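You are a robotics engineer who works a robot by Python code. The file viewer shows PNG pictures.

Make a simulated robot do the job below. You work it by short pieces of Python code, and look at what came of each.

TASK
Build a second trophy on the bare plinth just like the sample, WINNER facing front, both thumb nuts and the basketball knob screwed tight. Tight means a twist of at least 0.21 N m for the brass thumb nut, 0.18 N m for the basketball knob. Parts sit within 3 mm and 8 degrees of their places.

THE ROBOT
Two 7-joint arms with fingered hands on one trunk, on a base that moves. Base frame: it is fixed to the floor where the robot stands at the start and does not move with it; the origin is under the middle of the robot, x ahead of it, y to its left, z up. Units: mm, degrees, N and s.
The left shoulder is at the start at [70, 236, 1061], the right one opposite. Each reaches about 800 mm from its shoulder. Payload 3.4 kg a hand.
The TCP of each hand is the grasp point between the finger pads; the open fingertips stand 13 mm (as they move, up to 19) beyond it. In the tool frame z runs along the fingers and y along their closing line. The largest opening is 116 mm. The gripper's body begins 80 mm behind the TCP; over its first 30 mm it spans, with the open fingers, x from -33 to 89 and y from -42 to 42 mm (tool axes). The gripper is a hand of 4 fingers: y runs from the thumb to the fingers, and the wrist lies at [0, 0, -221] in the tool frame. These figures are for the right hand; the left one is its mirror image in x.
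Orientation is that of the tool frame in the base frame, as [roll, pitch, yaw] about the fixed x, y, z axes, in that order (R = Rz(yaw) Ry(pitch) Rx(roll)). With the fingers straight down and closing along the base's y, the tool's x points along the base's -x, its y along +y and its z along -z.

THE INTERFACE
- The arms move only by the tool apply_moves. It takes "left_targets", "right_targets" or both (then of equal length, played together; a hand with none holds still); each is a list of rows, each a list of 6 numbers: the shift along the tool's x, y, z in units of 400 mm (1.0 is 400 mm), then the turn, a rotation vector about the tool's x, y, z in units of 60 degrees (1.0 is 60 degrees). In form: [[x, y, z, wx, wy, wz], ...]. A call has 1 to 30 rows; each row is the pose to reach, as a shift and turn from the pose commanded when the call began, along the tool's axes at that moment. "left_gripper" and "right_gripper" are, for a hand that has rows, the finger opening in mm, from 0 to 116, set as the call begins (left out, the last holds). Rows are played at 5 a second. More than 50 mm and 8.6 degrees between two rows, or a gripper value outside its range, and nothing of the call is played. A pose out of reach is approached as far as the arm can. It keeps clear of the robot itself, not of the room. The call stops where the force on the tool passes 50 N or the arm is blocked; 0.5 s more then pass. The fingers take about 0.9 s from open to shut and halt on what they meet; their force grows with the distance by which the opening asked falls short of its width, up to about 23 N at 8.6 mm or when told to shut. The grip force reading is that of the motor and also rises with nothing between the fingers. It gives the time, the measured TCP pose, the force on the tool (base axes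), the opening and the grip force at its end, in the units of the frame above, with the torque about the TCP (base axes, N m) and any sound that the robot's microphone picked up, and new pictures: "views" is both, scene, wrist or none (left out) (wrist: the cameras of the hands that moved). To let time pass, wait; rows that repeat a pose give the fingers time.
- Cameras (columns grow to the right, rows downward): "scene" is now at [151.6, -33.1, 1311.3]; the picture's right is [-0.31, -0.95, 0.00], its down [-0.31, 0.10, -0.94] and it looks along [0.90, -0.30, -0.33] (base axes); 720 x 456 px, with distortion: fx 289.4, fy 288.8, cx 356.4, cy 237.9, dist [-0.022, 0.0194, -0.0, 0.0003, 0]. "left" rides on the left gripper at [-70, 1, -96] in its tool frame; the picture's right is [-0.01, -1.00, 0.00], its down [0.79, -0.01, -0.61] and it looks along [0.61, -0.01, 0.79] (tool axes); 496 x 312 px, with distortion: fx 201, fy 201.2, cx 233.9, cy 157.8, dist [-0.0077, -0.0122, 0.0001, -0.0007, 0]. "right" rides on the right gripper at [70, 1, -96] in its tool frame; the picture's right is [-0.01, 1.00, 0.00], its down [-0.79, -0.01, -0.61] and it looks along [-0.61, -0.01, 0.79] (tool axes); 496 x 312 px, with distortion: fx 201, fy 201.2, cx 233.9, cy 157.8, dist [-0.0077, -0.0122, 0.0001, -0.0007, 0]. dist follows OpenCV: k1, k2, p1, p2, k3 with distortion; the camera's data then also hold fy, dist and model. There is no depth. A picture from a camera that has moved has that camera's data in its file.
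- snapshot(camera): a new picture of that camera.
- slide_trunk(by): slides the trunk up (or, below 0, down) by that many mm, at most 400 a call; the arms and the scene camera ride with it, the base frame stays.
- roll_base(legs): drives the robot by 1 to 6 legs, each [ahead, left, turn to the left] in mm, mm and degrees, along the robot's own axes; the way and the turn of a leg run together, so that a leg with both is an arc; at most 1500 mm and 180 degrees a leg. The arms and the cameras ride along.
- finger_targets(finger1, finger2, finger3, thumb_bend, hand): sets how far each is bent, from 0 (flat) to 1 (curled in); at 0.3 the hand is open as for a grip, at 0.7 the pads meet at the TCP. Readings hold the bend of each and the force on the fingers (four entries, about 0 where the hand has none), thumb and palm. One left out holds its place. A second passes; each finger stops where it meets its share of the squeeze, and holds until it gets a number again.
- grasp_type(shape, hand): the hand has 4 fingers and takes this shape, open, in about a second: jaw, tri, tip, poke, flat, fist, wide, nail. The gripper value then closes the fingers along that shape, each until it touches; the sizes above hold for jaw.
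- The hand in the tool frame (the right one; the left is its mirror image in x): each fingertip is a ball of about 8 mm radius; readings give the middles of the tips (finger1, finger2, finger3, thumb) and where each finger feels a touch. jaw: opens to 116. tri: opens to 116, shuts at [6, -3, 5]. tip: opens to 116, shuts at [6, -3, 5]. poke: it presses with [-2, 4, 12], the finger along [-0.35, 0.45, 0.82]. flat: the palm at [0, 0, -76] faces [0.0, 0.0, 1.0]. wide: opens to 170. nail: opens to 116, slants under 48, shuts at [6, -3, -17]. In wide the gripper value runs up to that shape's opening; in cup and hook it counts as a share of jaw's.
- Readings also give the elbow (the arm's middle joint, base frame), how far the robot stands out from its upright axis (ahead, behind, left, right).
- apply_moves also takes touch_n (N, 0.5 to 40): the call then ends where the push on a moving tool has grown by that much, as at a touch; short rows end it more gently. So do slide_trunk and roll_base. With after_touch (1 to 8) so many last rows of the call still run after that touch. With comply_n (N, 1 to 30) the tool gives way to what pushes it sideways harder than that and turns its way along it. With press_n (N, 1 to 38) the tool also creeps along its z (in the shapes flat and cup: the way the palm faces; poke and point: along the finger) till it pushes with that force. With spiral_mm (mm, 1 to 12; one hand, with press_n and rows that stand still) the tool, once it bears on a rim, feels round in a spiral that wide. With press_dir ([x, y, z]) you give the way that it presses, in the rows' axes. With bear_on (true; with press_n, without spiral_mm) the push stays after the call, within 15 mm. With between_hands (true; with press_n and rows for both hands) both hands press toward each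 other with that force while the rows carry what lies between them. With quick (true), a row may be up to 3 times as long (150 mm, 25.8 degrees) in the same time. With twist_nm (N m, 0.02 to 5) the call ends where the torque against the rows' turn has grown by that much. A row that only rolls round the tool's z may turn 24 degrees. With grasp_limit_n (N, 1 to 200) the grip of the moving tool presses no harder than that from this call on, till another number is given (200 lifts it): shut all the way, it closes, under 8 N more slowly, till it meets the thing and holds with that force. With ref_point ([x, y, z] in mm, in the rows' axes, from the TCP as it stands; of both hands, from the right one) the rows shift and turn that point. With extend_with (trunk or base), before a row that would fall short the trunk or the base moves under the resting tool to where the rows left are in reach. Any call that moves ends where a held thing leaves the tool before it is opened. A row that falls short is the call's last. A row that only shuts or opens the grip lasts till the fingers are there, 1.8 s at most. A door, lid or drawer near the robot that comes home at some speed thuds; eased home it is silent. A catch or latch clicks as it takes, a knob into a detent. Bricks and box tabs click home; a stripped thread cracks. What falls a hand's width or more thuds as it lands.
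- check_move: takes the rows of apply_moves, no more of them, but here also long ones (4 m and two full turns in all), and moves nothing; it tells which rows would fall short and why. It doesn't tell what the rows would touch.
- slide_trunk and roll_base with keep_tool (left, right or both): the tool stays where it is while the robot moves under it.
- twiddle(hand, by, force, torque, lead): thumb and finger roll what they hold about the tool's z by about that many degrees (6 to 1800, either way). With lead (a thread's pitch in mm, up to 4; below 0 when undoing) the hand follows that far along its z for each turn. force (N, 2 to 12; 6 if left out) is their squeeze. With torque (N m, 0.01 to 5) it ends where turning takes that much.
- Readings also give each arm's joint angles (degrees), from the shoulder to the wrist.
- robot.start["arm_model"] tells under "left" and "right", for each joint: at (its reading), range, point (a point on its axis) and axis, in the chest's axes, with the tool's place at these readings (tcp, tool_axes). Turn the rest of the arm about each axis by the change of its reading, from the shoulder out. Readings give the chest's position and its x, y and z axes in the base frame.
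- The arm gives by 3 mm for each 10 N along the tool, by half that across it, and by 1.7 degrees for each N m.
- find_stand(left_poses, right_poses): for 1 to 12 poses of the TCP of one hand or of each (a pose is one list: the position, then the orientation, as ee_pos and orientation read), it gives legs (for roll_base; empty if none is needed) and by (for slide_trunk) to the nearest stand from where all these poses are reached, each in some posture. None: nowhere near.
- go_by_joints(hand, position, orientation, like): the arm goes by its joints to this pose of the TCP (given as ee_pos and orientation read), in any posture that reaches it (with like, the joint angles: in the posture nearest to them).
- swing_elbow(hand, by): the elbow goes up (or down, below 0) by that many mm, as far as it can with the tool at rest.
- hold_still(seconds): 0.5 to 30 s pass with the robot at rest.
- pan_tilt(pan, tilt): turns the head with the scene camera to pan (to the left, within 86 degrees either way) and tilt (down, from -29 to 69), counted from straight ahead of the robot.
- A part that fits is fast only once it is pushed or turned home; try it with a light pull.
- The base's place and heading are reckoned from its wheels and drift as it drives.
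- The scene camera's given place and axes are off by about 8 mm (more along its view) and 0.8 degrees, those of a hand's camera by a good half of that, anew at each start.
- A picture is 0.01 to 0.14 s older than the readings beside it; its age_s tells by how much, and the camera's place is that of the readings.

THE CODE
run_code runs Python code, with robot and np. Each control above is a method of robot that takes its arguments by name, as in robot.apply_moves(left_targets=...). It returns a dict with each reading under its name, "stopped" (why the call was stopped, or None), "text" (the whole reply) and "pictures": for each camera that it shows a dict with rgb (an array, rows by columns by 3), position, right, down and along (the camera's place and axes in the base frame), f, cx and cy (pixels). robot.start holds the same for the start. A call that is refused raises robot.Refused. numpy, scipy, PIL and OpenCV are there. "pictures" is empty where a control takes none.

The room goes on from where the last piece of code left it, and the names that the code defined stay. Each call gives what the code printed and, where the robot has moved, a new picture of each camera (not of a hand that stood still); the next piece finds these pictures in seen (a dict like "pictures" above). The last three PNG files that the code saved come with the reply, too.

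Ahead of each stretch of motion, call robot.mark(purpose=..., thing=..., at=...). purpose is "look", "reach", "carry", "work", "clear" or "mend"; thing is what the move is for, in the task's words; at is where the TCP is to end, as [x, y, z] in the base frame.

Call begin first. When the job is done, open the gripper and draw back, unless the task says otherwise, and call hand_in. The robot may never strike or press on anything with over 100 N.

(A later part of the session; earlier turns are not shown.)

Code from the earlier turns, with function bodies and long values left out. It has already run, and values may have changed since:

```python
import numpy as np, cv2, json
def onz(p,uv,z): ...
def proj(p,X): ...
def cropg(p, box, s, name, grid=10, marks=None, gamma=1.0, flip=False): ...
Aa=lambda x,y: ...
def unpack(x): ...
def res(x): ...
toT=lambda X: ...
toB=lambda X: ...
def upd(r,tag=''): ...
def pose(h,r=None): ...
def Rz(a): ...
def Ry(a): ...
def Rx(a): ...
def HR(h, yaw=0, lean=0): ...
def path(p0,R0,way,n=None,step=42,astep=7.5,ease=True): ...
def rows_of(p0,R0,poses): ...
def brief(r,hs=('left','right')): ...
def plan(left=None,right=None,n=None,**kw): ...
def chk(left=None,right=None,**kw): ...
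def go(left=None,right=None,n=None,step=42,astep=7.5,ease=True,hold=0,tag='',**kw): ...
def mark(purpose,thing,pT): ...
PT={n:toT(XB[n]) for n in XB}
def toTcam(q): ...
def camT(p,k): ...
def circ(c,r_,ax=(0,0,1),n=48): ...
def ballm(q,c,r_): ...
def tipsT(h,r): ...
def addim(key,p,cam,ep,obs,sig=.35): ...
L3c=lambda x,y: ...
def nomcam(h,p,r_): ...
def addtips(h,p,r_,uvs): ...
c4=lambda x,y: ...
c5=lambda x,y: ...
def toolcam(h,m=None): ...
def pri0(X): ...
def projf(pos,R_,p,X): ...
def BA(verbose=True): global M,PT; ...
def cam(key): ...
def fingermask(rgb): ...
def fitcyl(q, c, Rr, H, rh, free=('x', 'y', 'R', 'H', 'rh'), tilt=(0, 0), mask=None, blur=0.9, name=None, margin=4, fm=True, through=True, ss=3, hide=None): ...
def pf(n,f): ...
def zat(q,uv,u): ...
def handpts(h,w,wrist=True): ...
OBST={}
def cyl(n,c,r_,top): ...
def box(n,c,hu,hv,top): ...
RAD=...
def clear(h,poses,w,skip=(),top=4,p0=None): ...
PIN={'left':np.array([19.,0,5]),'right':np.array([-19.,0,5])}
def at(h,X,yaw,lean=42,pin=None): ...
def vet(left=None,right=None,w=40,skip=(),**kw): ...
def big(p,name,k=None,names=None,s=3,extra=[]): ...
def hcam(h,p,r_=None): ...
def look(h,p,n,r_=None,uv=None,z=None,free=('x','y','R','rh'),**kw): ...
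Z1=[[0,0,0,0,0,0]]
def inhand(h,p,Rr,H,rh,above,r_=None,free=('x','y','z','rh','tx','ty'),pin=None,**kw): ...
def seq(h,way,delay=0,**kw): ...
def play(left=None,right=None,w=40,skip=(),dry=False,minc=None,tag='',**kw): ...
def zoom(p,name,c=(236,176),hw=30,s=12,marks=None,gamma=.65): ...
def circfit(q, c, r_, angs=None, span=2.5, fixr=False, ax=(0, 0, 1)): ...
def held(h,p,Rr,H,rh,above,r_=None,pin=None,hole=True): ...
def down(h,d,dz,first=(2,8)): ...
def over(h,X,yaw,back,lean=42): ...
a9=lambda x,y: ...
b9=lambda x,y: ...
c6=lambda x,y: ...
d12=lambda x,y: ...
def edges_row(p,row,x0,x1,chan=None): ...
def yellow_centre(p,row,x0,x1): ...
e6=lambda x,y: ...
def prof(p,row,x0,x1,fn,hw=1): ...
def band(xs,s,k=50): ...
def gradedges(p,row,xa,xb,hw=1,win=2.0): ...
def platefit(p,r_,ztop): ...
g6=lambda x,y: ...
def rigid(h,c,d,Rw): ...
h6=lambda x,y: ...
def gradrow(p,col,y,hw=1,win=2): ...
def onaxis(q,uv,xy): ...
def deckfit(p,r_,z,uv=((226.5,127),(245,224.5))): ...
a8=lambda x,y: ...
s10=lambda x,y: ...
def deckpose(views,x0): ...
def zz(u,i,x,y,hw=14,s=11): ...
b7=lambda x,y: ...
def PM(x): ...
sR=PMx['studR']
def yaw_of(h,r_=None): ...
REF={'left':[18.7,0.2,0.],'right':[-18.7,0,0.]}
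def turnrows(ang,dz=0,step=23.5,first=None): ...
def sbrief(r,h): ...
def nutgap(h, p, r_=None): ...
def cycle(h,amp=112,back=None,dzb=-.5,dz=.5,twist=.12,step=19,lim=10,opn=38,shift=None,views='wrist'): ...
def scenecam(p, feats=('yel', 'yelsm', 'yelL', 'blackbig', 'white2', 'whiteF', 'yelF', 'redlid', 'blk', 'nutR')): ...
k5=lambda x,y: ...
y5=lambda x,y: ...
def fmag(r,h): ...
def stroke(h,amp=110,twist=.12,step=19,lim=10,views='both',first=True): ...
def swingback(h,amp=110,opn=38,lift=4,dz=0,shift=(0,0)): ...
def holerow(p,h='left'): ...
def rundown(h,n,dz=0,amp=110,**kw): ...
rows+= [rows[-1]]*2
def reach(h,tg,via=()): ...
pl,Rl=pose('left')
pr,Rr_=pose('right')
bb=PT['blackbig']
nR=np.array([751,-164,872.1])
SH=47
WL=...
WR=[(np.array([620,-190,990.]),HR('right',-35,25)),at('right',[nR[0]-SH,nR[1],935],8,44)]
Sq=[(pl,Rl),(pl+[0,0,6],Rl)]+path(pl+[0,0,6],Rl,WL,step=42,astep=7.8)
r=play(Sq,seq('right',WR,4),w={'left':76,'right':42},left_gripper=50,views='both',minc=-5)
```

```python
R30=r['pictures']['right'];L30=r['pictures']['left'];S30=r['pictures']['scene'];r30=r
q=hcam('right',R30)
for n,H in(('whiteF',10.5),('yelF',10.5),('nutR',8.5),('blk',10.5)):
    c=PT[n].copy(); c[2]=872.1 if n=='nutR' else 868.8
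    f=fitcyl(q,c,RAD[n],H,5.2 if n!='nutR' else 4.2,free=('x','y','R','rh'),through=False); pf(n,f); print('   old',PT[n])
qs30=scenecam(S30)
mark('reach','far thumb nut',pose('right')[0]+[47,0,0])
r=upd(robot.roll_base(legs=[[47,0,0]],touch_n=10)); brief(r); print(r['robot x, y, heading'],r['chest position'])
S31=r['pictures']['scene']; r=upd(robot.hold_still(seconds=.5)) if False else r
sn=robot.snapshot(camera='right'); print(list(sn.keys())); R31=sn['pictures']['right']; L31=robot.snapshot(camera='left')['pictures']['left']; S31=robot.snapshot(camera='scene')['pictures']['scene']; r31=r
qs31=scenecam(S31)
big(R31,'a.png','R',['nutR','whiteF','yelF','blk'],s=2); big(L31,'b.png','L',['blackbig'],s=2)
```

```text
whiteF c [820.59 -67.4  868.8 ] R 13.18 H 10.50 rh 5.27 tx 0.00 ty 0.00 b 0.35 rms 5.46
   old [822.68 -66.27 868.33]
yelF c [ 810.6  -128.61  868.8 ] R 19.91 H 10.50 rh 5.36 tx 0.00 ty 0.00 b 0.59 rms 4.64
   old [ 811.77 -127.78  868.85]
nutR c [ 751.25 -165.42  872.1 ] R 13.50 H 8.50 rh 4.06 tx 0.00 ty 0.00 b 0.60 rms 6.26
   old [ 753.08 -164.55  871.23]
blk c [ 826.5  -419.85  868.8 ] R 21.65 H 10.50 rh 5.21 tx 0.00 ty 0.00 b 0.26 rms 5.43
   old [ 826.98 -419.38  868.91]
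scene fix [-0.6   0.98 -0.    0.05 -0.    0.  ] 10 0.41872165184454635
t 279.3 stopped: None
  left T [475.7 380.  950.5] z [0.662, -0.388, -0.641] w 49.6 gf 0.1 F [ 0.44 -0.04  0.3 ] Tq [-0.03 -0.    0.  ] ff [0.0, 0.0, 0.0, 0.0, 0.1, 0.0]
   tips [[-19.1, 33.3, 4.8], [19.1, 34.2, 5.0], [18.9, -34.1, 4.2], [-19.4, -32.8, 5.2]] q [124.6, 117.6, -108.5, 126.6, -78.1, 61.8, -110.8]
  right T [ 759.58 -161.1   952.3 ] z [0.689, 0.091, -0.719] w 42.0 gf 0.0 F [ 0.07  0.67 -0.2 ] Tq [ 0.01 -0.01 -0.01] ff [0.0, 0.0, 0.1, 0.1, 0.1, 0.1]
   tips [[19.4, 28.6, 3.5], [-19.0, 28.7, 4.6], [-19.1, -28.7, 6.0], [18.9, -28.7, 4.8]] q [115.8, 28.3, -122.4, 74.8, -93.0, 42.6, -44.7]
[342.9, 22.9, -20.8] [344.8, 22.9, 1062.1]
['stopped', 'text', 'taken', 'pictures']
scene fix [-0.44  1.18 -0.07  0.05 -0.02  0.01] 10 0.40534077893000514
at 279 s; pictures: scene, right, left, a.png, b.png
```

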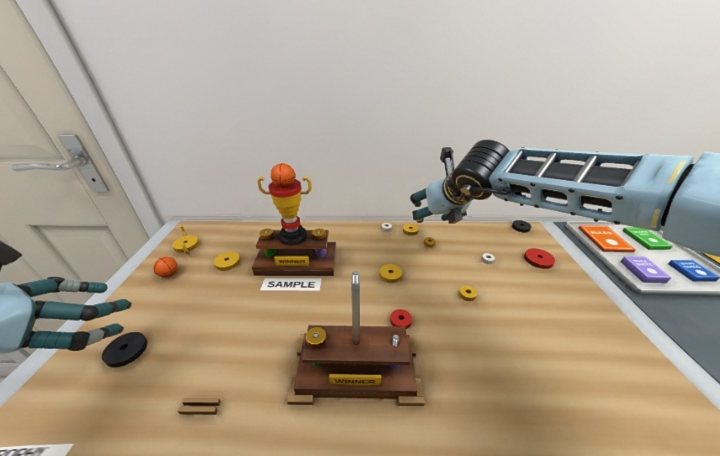

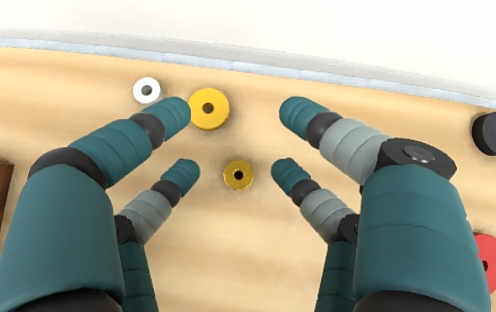

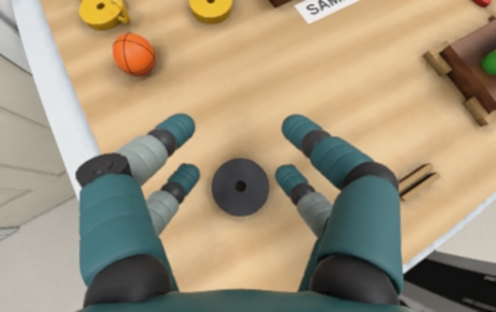

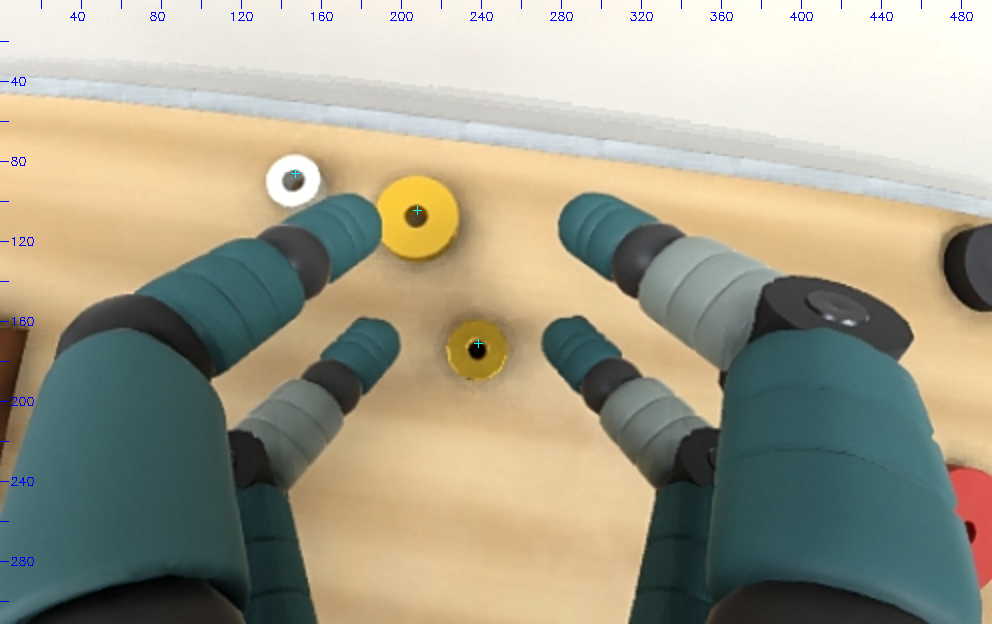

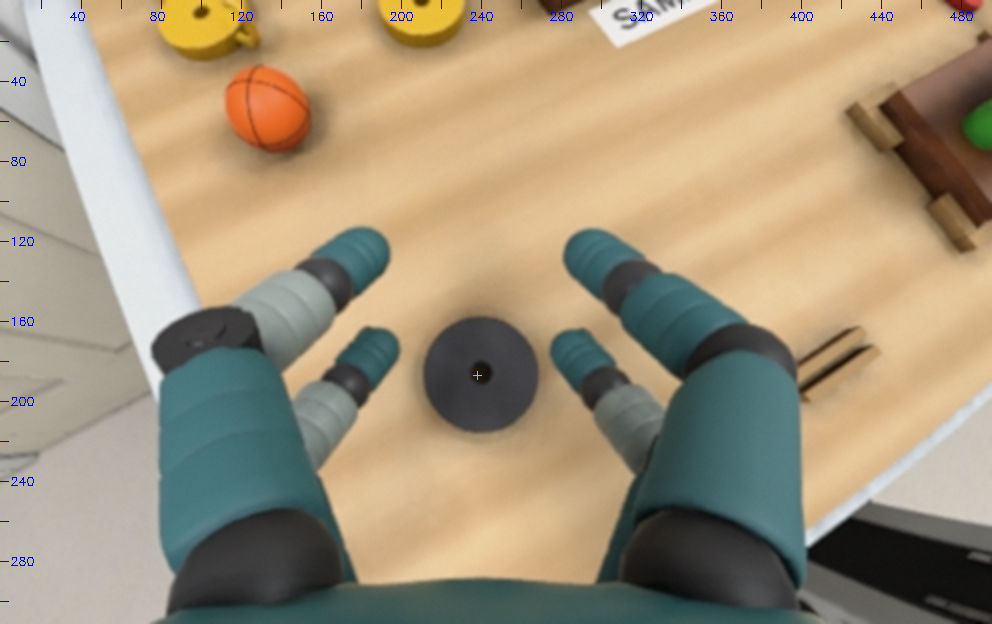

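```python
def pinchpt(h,r_=None):
    p,R_=pose(h,r_); return p+R_@PIN[h]
def lean_of(h): return np.degrees(np.arccos(-pose(h)[1][2,2]))
q=hcam('right',R31); c,rr,e=circfit(q,[751,-165,872.1],13.6,span=4); print(c,rr,e,pinchpt('right')); cN=c
OBST.pop('nutR')
tg=at('right',np.r_[cN[:2]+Rz(8)[:2,:2]@[1.2,0],869.6],8,44)
mark('reach','far thumb nut',tg[0])
r=play(None,seq('right',[(tg[0]+[0,0,12],tg[1]),tg],n=5),w={'right':42},views='wrist')
q=hcam('right',r['pictures']['right']); c,rr,e=circfit(q,cN,13.6,span=3); print(c,rr,e,pinchpt('right'))
if np.linalg.norm((c-pinchpt('right'))[:2])<3.2 and fmag(r,'right')<6:
    r=upd(robot.apply_moves(right_targets=Z1,right_gripper=0,grasp_limit_n=13,views='wrist'));brief(r,['right']);print(r['right_touch'])
    f=held('right',r['pictures']['right'],13.6,14,4.2,3,hole=False); zoom(r['pictures']['right'],'a.png',hw=36,s=9,marks=f['marks'])
```

```text
[ 751.15 -165.27  872.1 ] 13.20884527332153 0.2774418076689371 [ 749.48 -162.51  935.5 ]
right clear [('table', (3.3, 4, [-19.0, -29.0, 5.0])), ('yelF', (23.7, 4, [19.0, -29.0, 5.0])), ('white2', (54.5, 4, [-19.0, 53.0, -39.0]))]
5 rows; hands apart 488 ['every row is in reach']
t 280.6 stopped: None
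  right T [ 762.82 -163.71  884.5 ] z [0.691, 0.093, -0.717] w 42.0 gf 0.0 F [1.1 0.2 0.8] Tq [0.02 0.02 0.01] ff [0.1, 0.1, 0.8, 0.0, 0.0, 0.0]
   tips [[19.4, 28.6, 3.5], [-19.0, 28.7, 4.6], [-19.1, -28.7, 6.0], [18.9, -28.7, 4.8]] q [109.6, 27.5, -125.3, 74.6, -100.8, 36.5, -37.9]
   ["right joints allow a turn about the tool's z of: [220.0, -130.0]"]
[ 751.12 -165.7   872.1 ] 13.414927050343262 0.11542410410413773 [ 752.79 -165.13  867.67]
t 285.8 stopped: None
  right T [ 762.66 -163.56  884.2 ] z [0.688, 0.093, -0.719] w 10.7 gf 12.9 F [-0.6  -0.12  0.8 ] Tq [0.02 0.02 0.  ] ff [0.0, 12.1, 12.4, 0.0, 0.0, 0.0]
   tips [[18.4, 7.6, 1.7], [-18.6, 18.2, 4.1], [-18.7, -19.2, 4.7], [19.5, -3.3, 2.2]] q [109.6, 27.5, -125.2, 74.6, -100.7, 36.4, -38.0]
   ["right joints allow a turn about the tool's z of: [220.0, -130.0]"]
[None, [-18.6, 12.3, 3.9], [-19.2, -14.3, 5.0], None]
outer: centre [ 750.52 -164.66  870.57] above pinch 3.2 res 0.14 | pinch [ 752.56 -164.99  867.4 ] cam [ 747.26 -165.03  985.1 ] tool [-18.22  -0.59   1.35]
at 286 s; pictures: scene, right, a.png
```

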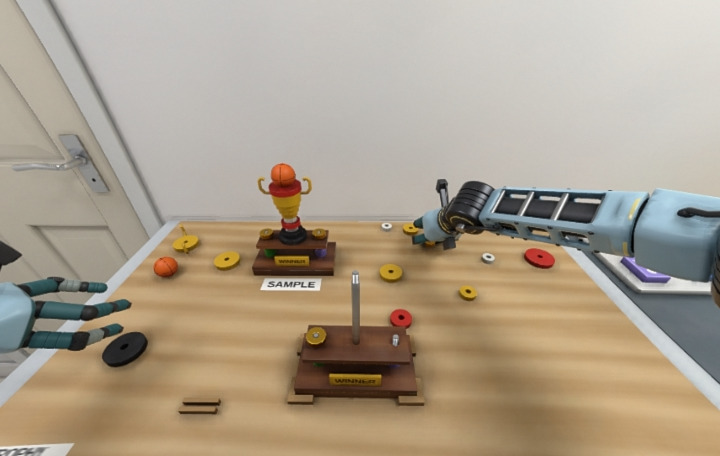

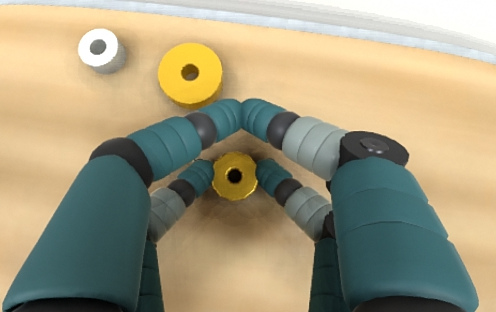

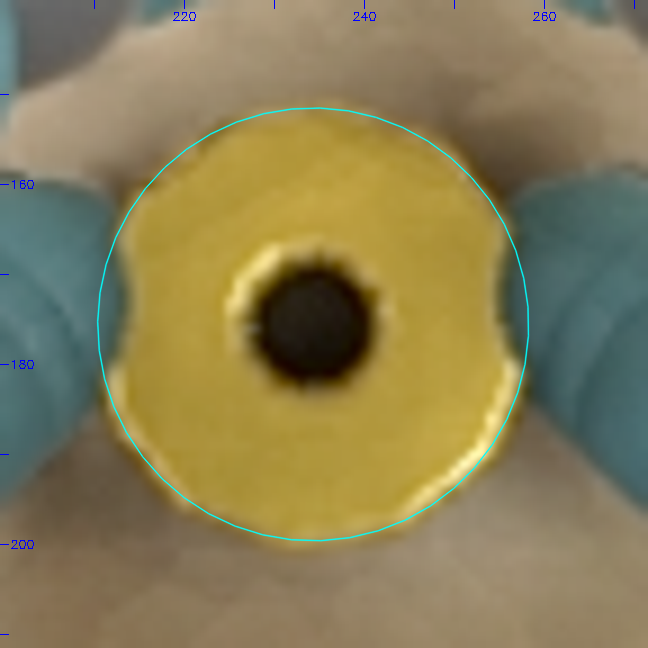

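```python
NTR=f['tool']
cropg(S31,(295,262,425,372),9,'b.png',gamma=.7)
def bright(p,uv,rad=2.6):
    g=p['rgb'].astype(float).min(2); uv=np.array(uv,float)
    for it in range(3):
        x,y=int(round(uv[0])),int(round(uv[1])); ys,xs=np.mgrid[y-5:y+6,x-5:x+6]; w=g[y-5:y+6,x-5:x+6]; m=np.hypot(xs-uv[0],ys-uv[1])<=rad
        ww=np.clip(w-w[m].min(),0,None)*m; uv=np.array([(ww*xs).sum(),(ww*ys).sum()])/ww.sum()
    return uv
print(onz(qs31,bright(S31,(316.5,335.3)),939.8),proj(qs31,[438,-48.5,939.6]),proj(qs31,[438,6,1058.5]))
sR=np.array([438,-48.8,939.6]); cyl('studR',sR,4,939.6); cyl('rod',[438,6],4.9,1059)
pr,Rr_=pose('right')
WR=[(pr+[-3,0,35],Rr_),at('right',[600,-160,975],35,44),at('right',[470,-100,985],68,44),at('right',[sR[0],sR[1],962],75,44,pin=NTR)]
play(None,seq('right',WR),w={'right':20},dry=True)
print(clear('right',[at('right',[sR[0],sR[1],944],75,44,pin=NTR)],20,p0=WR[-1]),clear('right',[at('right',[sR[0],sR[1],944],75,44,pin=NTR)],40,p0=WR[-1]))
```

```text
Traceback (most recent call last):
  File "code87", line 2, in <module>
    NTR=f['tool']
        ~^^^^^^^^
KeyError: 'tool'
at 286 s; pictures: none, as the robot has not moved
```

```python
def intool(h,X): p,R_=pose(h); return R_.T@(np.array(X)-p)
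NTR=intool('right',f['c'])
cropg(S31,(295,262,425,372),9,'b.png',gamma=.7)
def bright(p,uv,rad=2.6):
    g=p['rgb'].astype(float).min(2); uv=np.array(uv,float)
    for it in range(3):
        x,y=int(round(uv[0])),int(round(uv[1])); ys,xs=np.mgrid[y-5:y+6,x-5:x+6]; w=g[y-5:y+6,x-5:x+6]; m=np.hypot(xs-uv[0],ys-uv[1])<=rad
        ww=np.clip(w-w[m].min(),0,None)*m; uv=np.array([(ww*xs).sum(),(ww*ys).sum()])/ww.sum()
    return uv
print(onz(qs31,bright(S31,(316.5,335.3)),939.8),proj(qs31,[438,-48.5,939.6]),proj(qs31,[438,6,1058.5]))
sR=np.array([438,-48.8,939.6]); cyl('studR',sR,4,939.6); cyl('rod',[438,6],4.9,1059)
pr,Rr_=pose('right')
WR=[(pr+[-3,0,35],Rr_),at('right',[600,-160,975],35,44),at('right',[470,-100,985],68,44),at('right',[sR[0],sR[1],962],75,44,pin=NTR)]
play(None,seq('right',WR),w={'right':20},dry=True)
print(clear('right',[at('right',[sR[0],sR[1],944],75,44,pin=NTR)],20,p0=WR[-1]),clear('right',[at('right',[sR[0],sR[1],944],75,44,pin=NTR)],40,p0=WR[-1]))
```

```text
[438.4   62.81 939.8 ] [[395.96 335.8 ]] [[355.86 272.2 ]]
right clear [('table', (8.2, 0, [-19.0, -18.0, 5.0])), ('rod', (10.6, 12, [19.0, -18.0, 5.0])), ('studR', (15.2, 12, [-19.0, -18.0, 5.0]))]
13 rows; hands apart 339 ['every row is in reach']
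[('studR', (5.3, 0, [-19.0, -18.0, 5.0])), ('deck', (7.0, 0, [-19.0, -18.0, 5.0])), ('rod', (10.6, 0, [19.0, -18.0, 5.0])), ('stackR', (15.9, 0, [-19.0, -18.0, 5.0]))] [('deck', (7.0, 0, [-19.0, -28.0, 5.0])), ('rod', (13.9, 0, [19.0, -28.0, 5.0])), ('studR', (15.2, 0, [-19.0, -28.0, 5.0])), ('stackR', (19.3, 0, [-19.0, -28.0, 5.0]))]
at 288 s; pictures: scene, b.png
```

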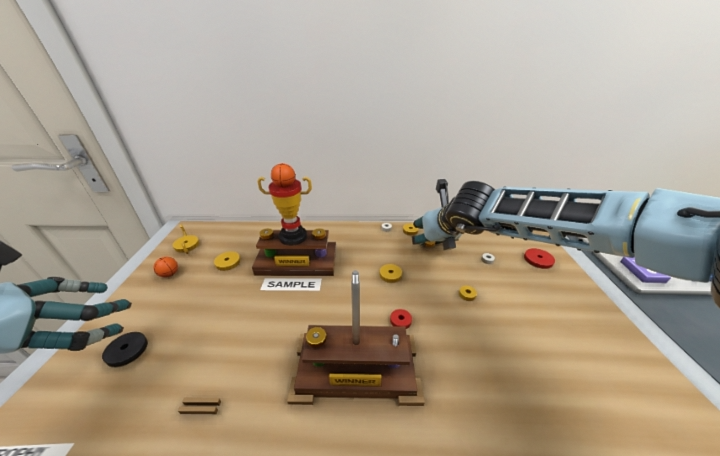

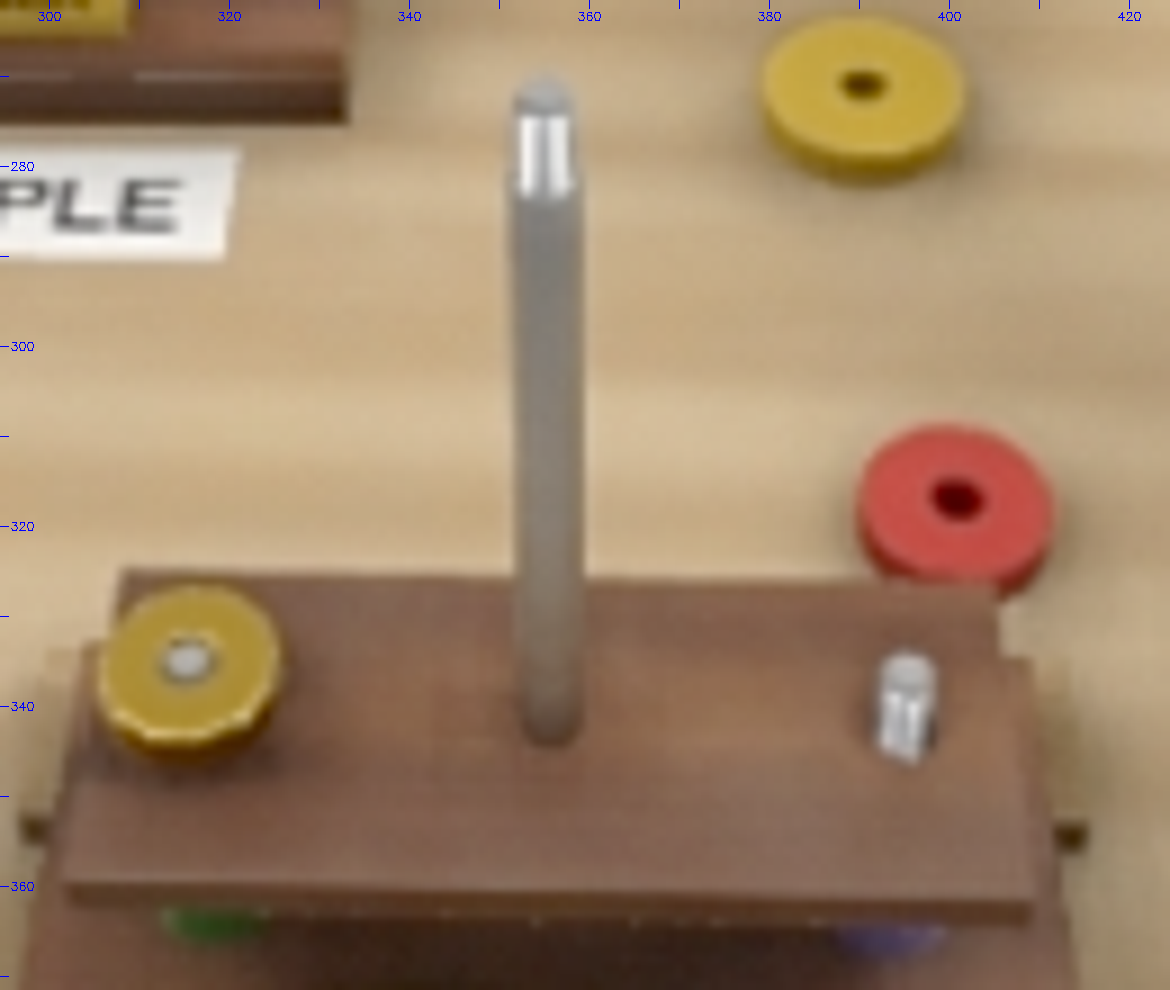

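```python
sR=np.array([438,-47.8,939.6]); cyl('studR',sR,4,939.6); cyl('rod',[438,7.3],4.9,1059); cyl('nutL',[438.2,62.6],14,940)
WR[-1]=at('right',[sR[0],sR[1]-1,962],75,44,pin=NTR)
mark('carry','second brass thumb nut',WR[-1][0])
r=play(None,seq('right',WR,step=38),w={'right':20},views='both')
R32=r['pictures']['right'];r32=r
f=held('right',R32,13.6,14,4.2,3,hole=False)
X,rr,e=circfit(f['q'],[f['c'][0],f['c'][1],939.6],3.0,span=1.5); print('stud',X,rr,e,X[:2]-f['c'][:2])
zoom(R32,'a.png',marks=f['marks']+[proj(f['q'],circ(X,rr)),proj(f['q'],sR)])
```

```text
right clear [('table', (7.9, 0, [-19.0, -18.0, 5.0])), ('rod', (11.8, 12, [19.0, -18.0, 5.0])), ('studR', (15.0, 12, [-19.0, -18.0, 5.0]))]
13 rows; hands apart 339 ['every row is in reach']
t 291.3 stopped: None
  right T [442.09 -40.29 977.4 ] z [0.179, 0.673, -0.718] w 10.7 gf 13.4 F [-0.07  0.19 -0.3 ] Tq [ 0.02  0.01 -0.01] ff [0.0, 11.2, 11.2, 0.0, 0.1, 0.0]
   tips [[18.4, 7.6, 1.7], [-18.6, 18.2, 4.1], [-19.1, -17.9, 4.0], [19.5, -3.3, 2.2]] q [123.9, 59.5, -110.1, 130.3, -63.2, 43.2, -101.8]
   ["right joints allow a turn about the tool's z of: [300.0, -70.0]"]
outer: centre [438.65 -52.17 965.39] above pinch 4.8 res 0.18 | pinch [439.58 -50.14 960.59] cam [ 437.39  -55.22 1078.27] tool [-17.24  -0.36   0.02]
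stud [437.61 -50.31 939.6 ] 3.7763031361596417 0.12489244874598127 [-1.04  1.86]
at 291 s; pictures: scene, right, a.png
```

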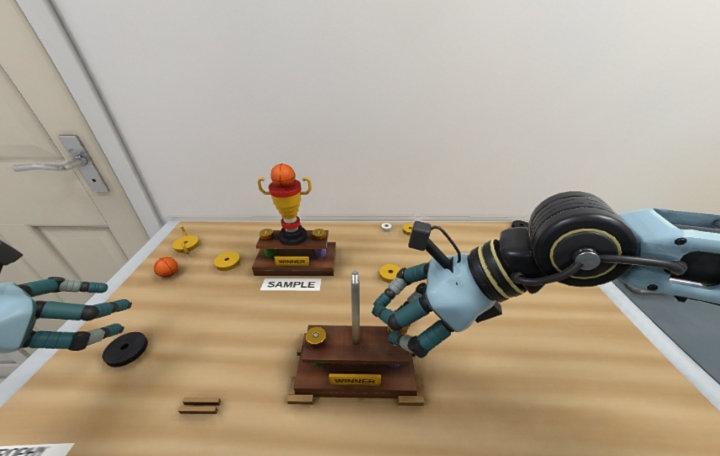

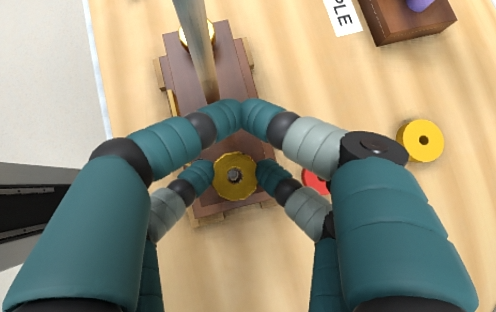

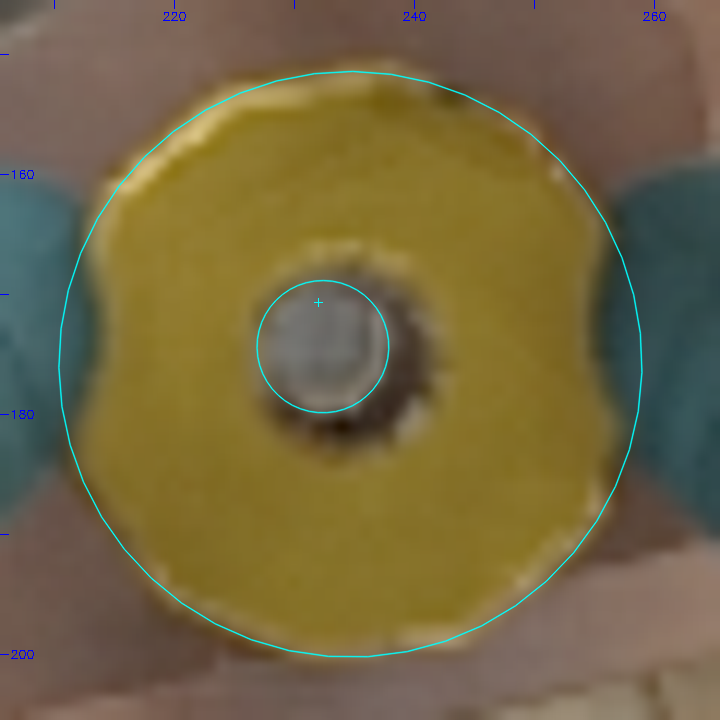

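```python
pr,Rr_=pose('right')
Sq=[(pr+[-1.0,1.8,-z],Rr_) for z in(1,4,9,13,16,18.5,20.5,22)]
mark('carry','second brass thumb nut',Sq[-1][0])
r=play(None,Sq,w={'right':20},skip=('studR',),touch_n=3.5,views='both')
R33=r['pictures']['right'];r33=r
f=held('right',R33,13.6,14,4.2,4,hole=False)
X,rr,e=circfit(f['q'],[f['c'][0],f['c'][1],939.6],3.0,span=.7); print('stud',X,rr,e,X[:2]-f['c'][:2])
zoom(R33,'a.png',marks=f['marks']); cropg(r['pictures']['scene'],(350,280,460,380),8,'b.png',gamma=.7)
```

```text
right clear [('deck', (4.7, 7, [-19.0, -18.0, 5.0])), ('rod', (13.4, 0, [19.0, -18.0, 5.0])), ('stackR', (13.6, 7, [-19.0, -18.0, 5.0]))]
8 rows; hands apart 340 ['every row is in reach']
t 293.8 stopped: stopped in row 8 (right hand): the force on the tool changed by as much as was asked; the commanded pose now lies on the row's line, as far along as the tool got
  right T [439.57 -36.76 958.3 ] z [0.179, 0.673, -0.718] w 10.7 gf 12.8 F [-0.36  0.4   2.7 ] Tq [-0.01  0.03  0.03] ff [0.1, 11.4, 11.8, 0.0, 0.0, 0.0]
   tips [[18.4, 7.6, 1.7], [-18.6, 18.2, 4.1], [-19.0, -20.1, 4.6], [19.5, -3.3, 2.2]] q [121.8, 59.4, -111.7, 131.3, -66.6, 40.8, -101.2]
   ["right joints allow a turn about the tool's z of: [300.0, -70.0]", "stopped in row 8 (right hand): the force on the tool changed by as much as was asked; the commanded pose now lies on the row's line, as far along as the tool got"]
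outer: centre [436.09 -48.3  946.56] above pinch 5.1 res 0.10 | pinch [437.06 -46.6  941.49] cam [ 434.87  -51.68 1059.17] tool [-16.83  -0.48   0.05]
stud [435.09 -47.98 939.6 ] 3.006577563988291 0.08200016528342102 [-1.    0.33]
at 294 s; pictures: scene, right, a.png, b.png
```

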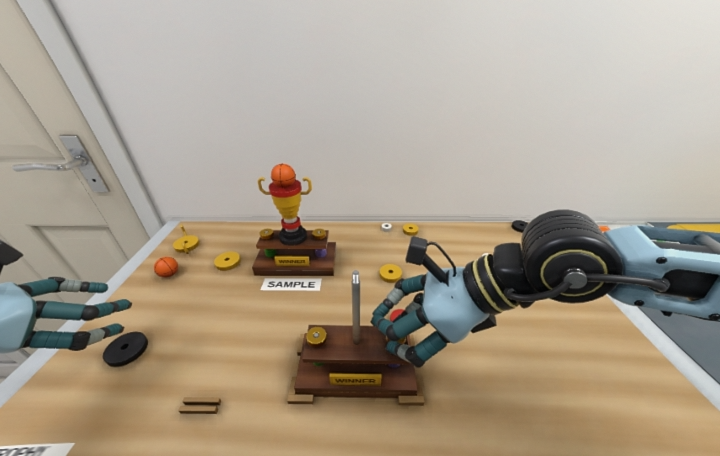

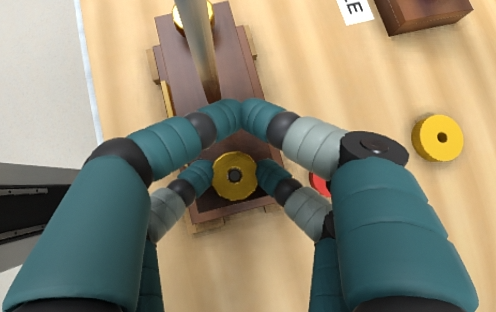

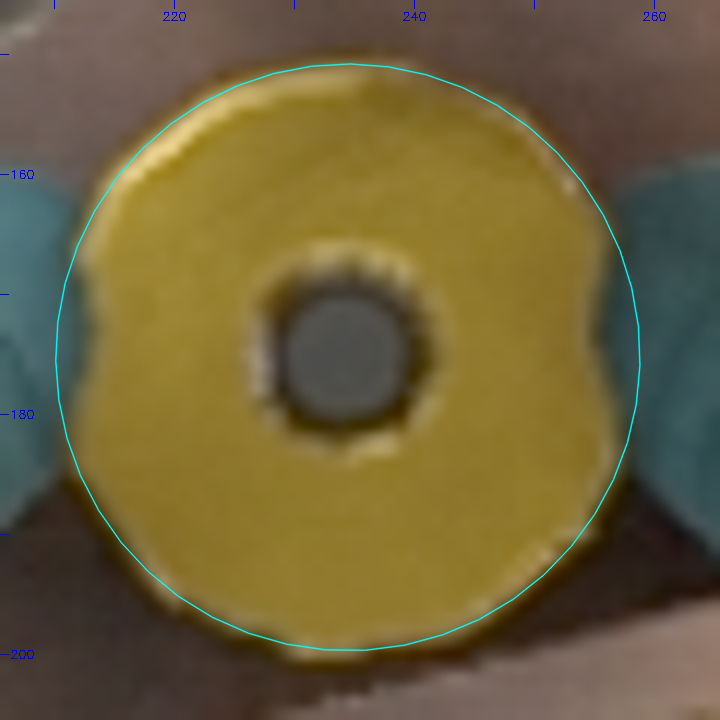

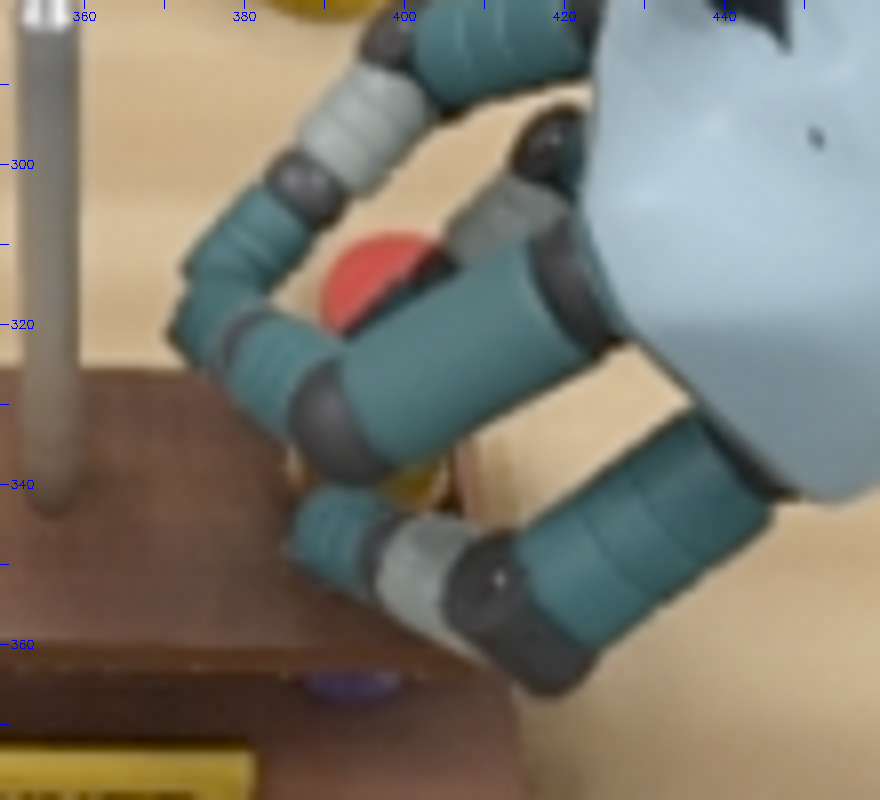

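```python
import inspect
names=['toT','toB','pose','pinchpt','intool','yaw_of','lean_of','HR','at','over','path','seq','rows_of','rigid','down','play','clear','reach','upd','brief','sbrief','mark','turnrows','fmag','cyl','box','hcam','camT','scenecam','proj','onz','onaxis','tri','circ','circfit','held','fitcyl','pf','bright','zoom','cropg','big','cu','swingback','stroke','rundown']
print(OBST); print(PT); print(RAD)
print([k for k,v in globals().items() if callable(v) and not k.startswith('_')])
for c in ['scene','right','left']:
    r=robot.snapshot(camera=c); p=r['pictures'][c]
    big(p,c+'.png',s=2)
print(r['text'])
```

```text
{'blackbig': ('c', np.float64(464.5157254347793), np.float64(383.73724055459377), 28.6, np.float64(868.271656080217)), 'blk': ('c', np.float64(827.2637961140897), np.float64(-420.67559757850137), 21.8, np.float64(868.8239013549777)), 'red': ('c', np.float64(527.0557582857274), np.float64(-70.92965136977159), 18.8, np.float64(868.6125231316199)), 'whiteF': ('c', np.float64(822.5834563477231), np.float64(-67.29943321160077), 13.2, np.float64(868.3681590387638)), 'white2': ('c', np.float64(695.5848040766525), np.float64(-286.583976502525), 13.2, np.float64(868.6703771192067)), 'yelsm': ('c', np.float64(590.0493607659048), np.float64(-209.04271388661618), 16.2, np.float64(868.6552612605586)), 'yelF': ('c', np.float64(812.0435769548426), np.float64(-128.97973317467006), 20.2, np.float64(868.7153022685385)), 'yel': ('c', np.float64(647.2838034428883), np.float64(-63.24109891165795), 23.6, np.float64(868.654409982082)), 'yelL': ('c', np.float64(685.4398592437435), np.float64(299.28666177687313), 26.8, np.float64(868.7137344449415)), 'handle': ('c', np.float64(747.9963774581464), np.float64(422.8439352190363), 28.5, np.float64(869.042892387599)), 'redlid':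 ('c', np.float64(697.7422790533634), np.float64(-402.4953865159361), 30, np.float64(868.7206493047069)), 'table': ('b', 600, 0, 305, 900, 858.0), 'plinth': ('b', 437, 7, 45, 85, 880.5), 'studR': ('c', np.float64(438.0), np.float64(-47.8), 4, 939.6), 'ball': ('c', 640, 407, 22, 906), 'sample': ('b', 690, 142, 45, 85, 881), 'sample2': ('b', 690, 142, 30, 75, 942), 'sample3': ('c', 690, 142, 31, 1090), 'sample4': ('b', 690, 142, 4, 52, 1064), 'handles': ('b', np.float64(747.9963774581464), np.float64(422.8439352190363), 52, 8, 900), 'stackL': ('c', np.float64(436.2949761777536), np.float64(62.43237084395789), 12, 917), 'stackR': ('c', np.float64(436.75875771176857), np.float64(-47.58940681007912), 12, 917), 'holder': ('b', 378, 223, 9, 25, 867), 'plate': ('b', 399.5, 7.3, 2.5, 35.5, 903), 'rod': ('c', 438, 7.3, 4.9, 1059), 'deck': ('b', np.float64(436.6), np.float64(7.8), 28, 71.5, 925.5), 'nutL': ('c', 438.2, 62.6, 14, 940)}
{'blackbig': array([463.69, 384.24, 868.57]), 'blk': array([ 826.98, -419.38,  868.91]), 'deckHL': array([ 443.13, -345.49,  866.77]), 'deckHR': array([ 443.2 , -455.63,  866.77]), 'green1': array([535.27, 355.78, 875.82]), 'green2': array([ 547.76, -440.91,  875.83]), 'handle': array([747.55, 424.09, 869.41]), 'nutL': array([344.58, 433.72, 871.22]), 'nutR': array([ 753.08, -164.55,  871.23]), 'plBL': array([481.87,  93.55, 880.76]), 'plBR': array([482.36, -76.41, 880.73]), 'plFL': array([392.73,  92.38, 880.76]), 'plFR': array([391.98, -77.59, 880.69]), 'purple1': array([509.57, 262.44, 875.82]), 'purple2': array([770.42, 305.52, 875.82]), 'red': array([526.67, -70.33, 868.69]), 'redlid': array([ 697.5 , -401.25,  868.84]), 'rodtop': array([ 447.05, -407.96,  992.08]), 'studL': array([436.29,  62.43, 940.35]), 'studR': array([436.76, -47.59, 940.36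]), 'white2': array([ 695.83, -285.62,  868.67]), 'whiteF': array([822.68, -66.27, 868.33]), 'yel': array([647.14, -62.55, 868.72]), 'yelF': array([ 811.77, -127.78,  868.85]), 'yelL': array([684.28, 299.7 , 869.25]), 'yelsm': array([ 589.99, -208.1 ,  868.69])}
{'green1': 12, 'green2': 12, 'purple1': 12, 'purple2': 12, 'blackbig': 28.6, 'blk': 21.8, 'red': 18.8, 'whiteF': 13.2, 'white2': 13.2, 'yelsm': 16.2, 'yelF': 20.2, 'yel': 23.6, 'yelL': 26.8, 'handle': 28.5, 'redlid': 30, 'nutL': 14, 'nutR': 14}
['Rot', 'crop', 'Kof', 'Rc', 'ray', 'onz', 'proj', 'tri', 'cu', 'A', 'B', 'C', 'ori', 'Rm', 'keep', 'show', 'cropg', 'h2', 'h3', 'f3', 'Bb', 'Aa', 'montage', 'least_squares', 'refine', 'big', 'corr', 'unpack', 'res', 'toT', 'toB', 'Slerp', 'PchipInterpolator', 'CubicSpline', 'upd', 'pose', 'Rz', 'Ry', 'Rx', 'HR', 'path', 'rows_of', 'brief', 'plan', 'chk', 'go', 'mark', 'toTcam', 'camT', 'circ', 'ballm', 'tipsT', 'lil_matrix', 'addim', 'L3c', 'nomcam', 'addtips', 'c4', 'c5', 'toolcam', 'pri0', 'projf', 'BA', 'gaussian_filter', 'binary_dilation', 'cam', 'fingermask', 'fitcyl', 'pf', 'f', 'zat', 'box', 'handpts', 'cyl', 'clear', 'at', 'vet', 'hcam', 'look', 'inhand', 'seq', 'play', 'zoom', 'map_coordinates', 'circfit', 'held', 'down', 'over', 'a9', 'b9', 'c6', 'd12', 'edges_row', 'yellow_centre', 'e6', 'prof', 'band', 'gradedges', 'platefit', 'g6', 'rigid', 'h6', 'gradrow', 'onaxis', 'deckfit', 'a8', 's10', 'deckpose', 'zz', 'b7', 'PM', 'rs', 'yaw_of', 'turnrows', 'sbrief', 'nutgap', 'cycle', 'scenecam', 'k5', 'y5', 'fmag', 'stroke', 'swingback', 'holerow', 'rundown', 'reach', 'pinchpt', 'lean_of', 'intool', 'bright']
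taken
at 297 s; pictures: scene.png, right.png, left.png
```

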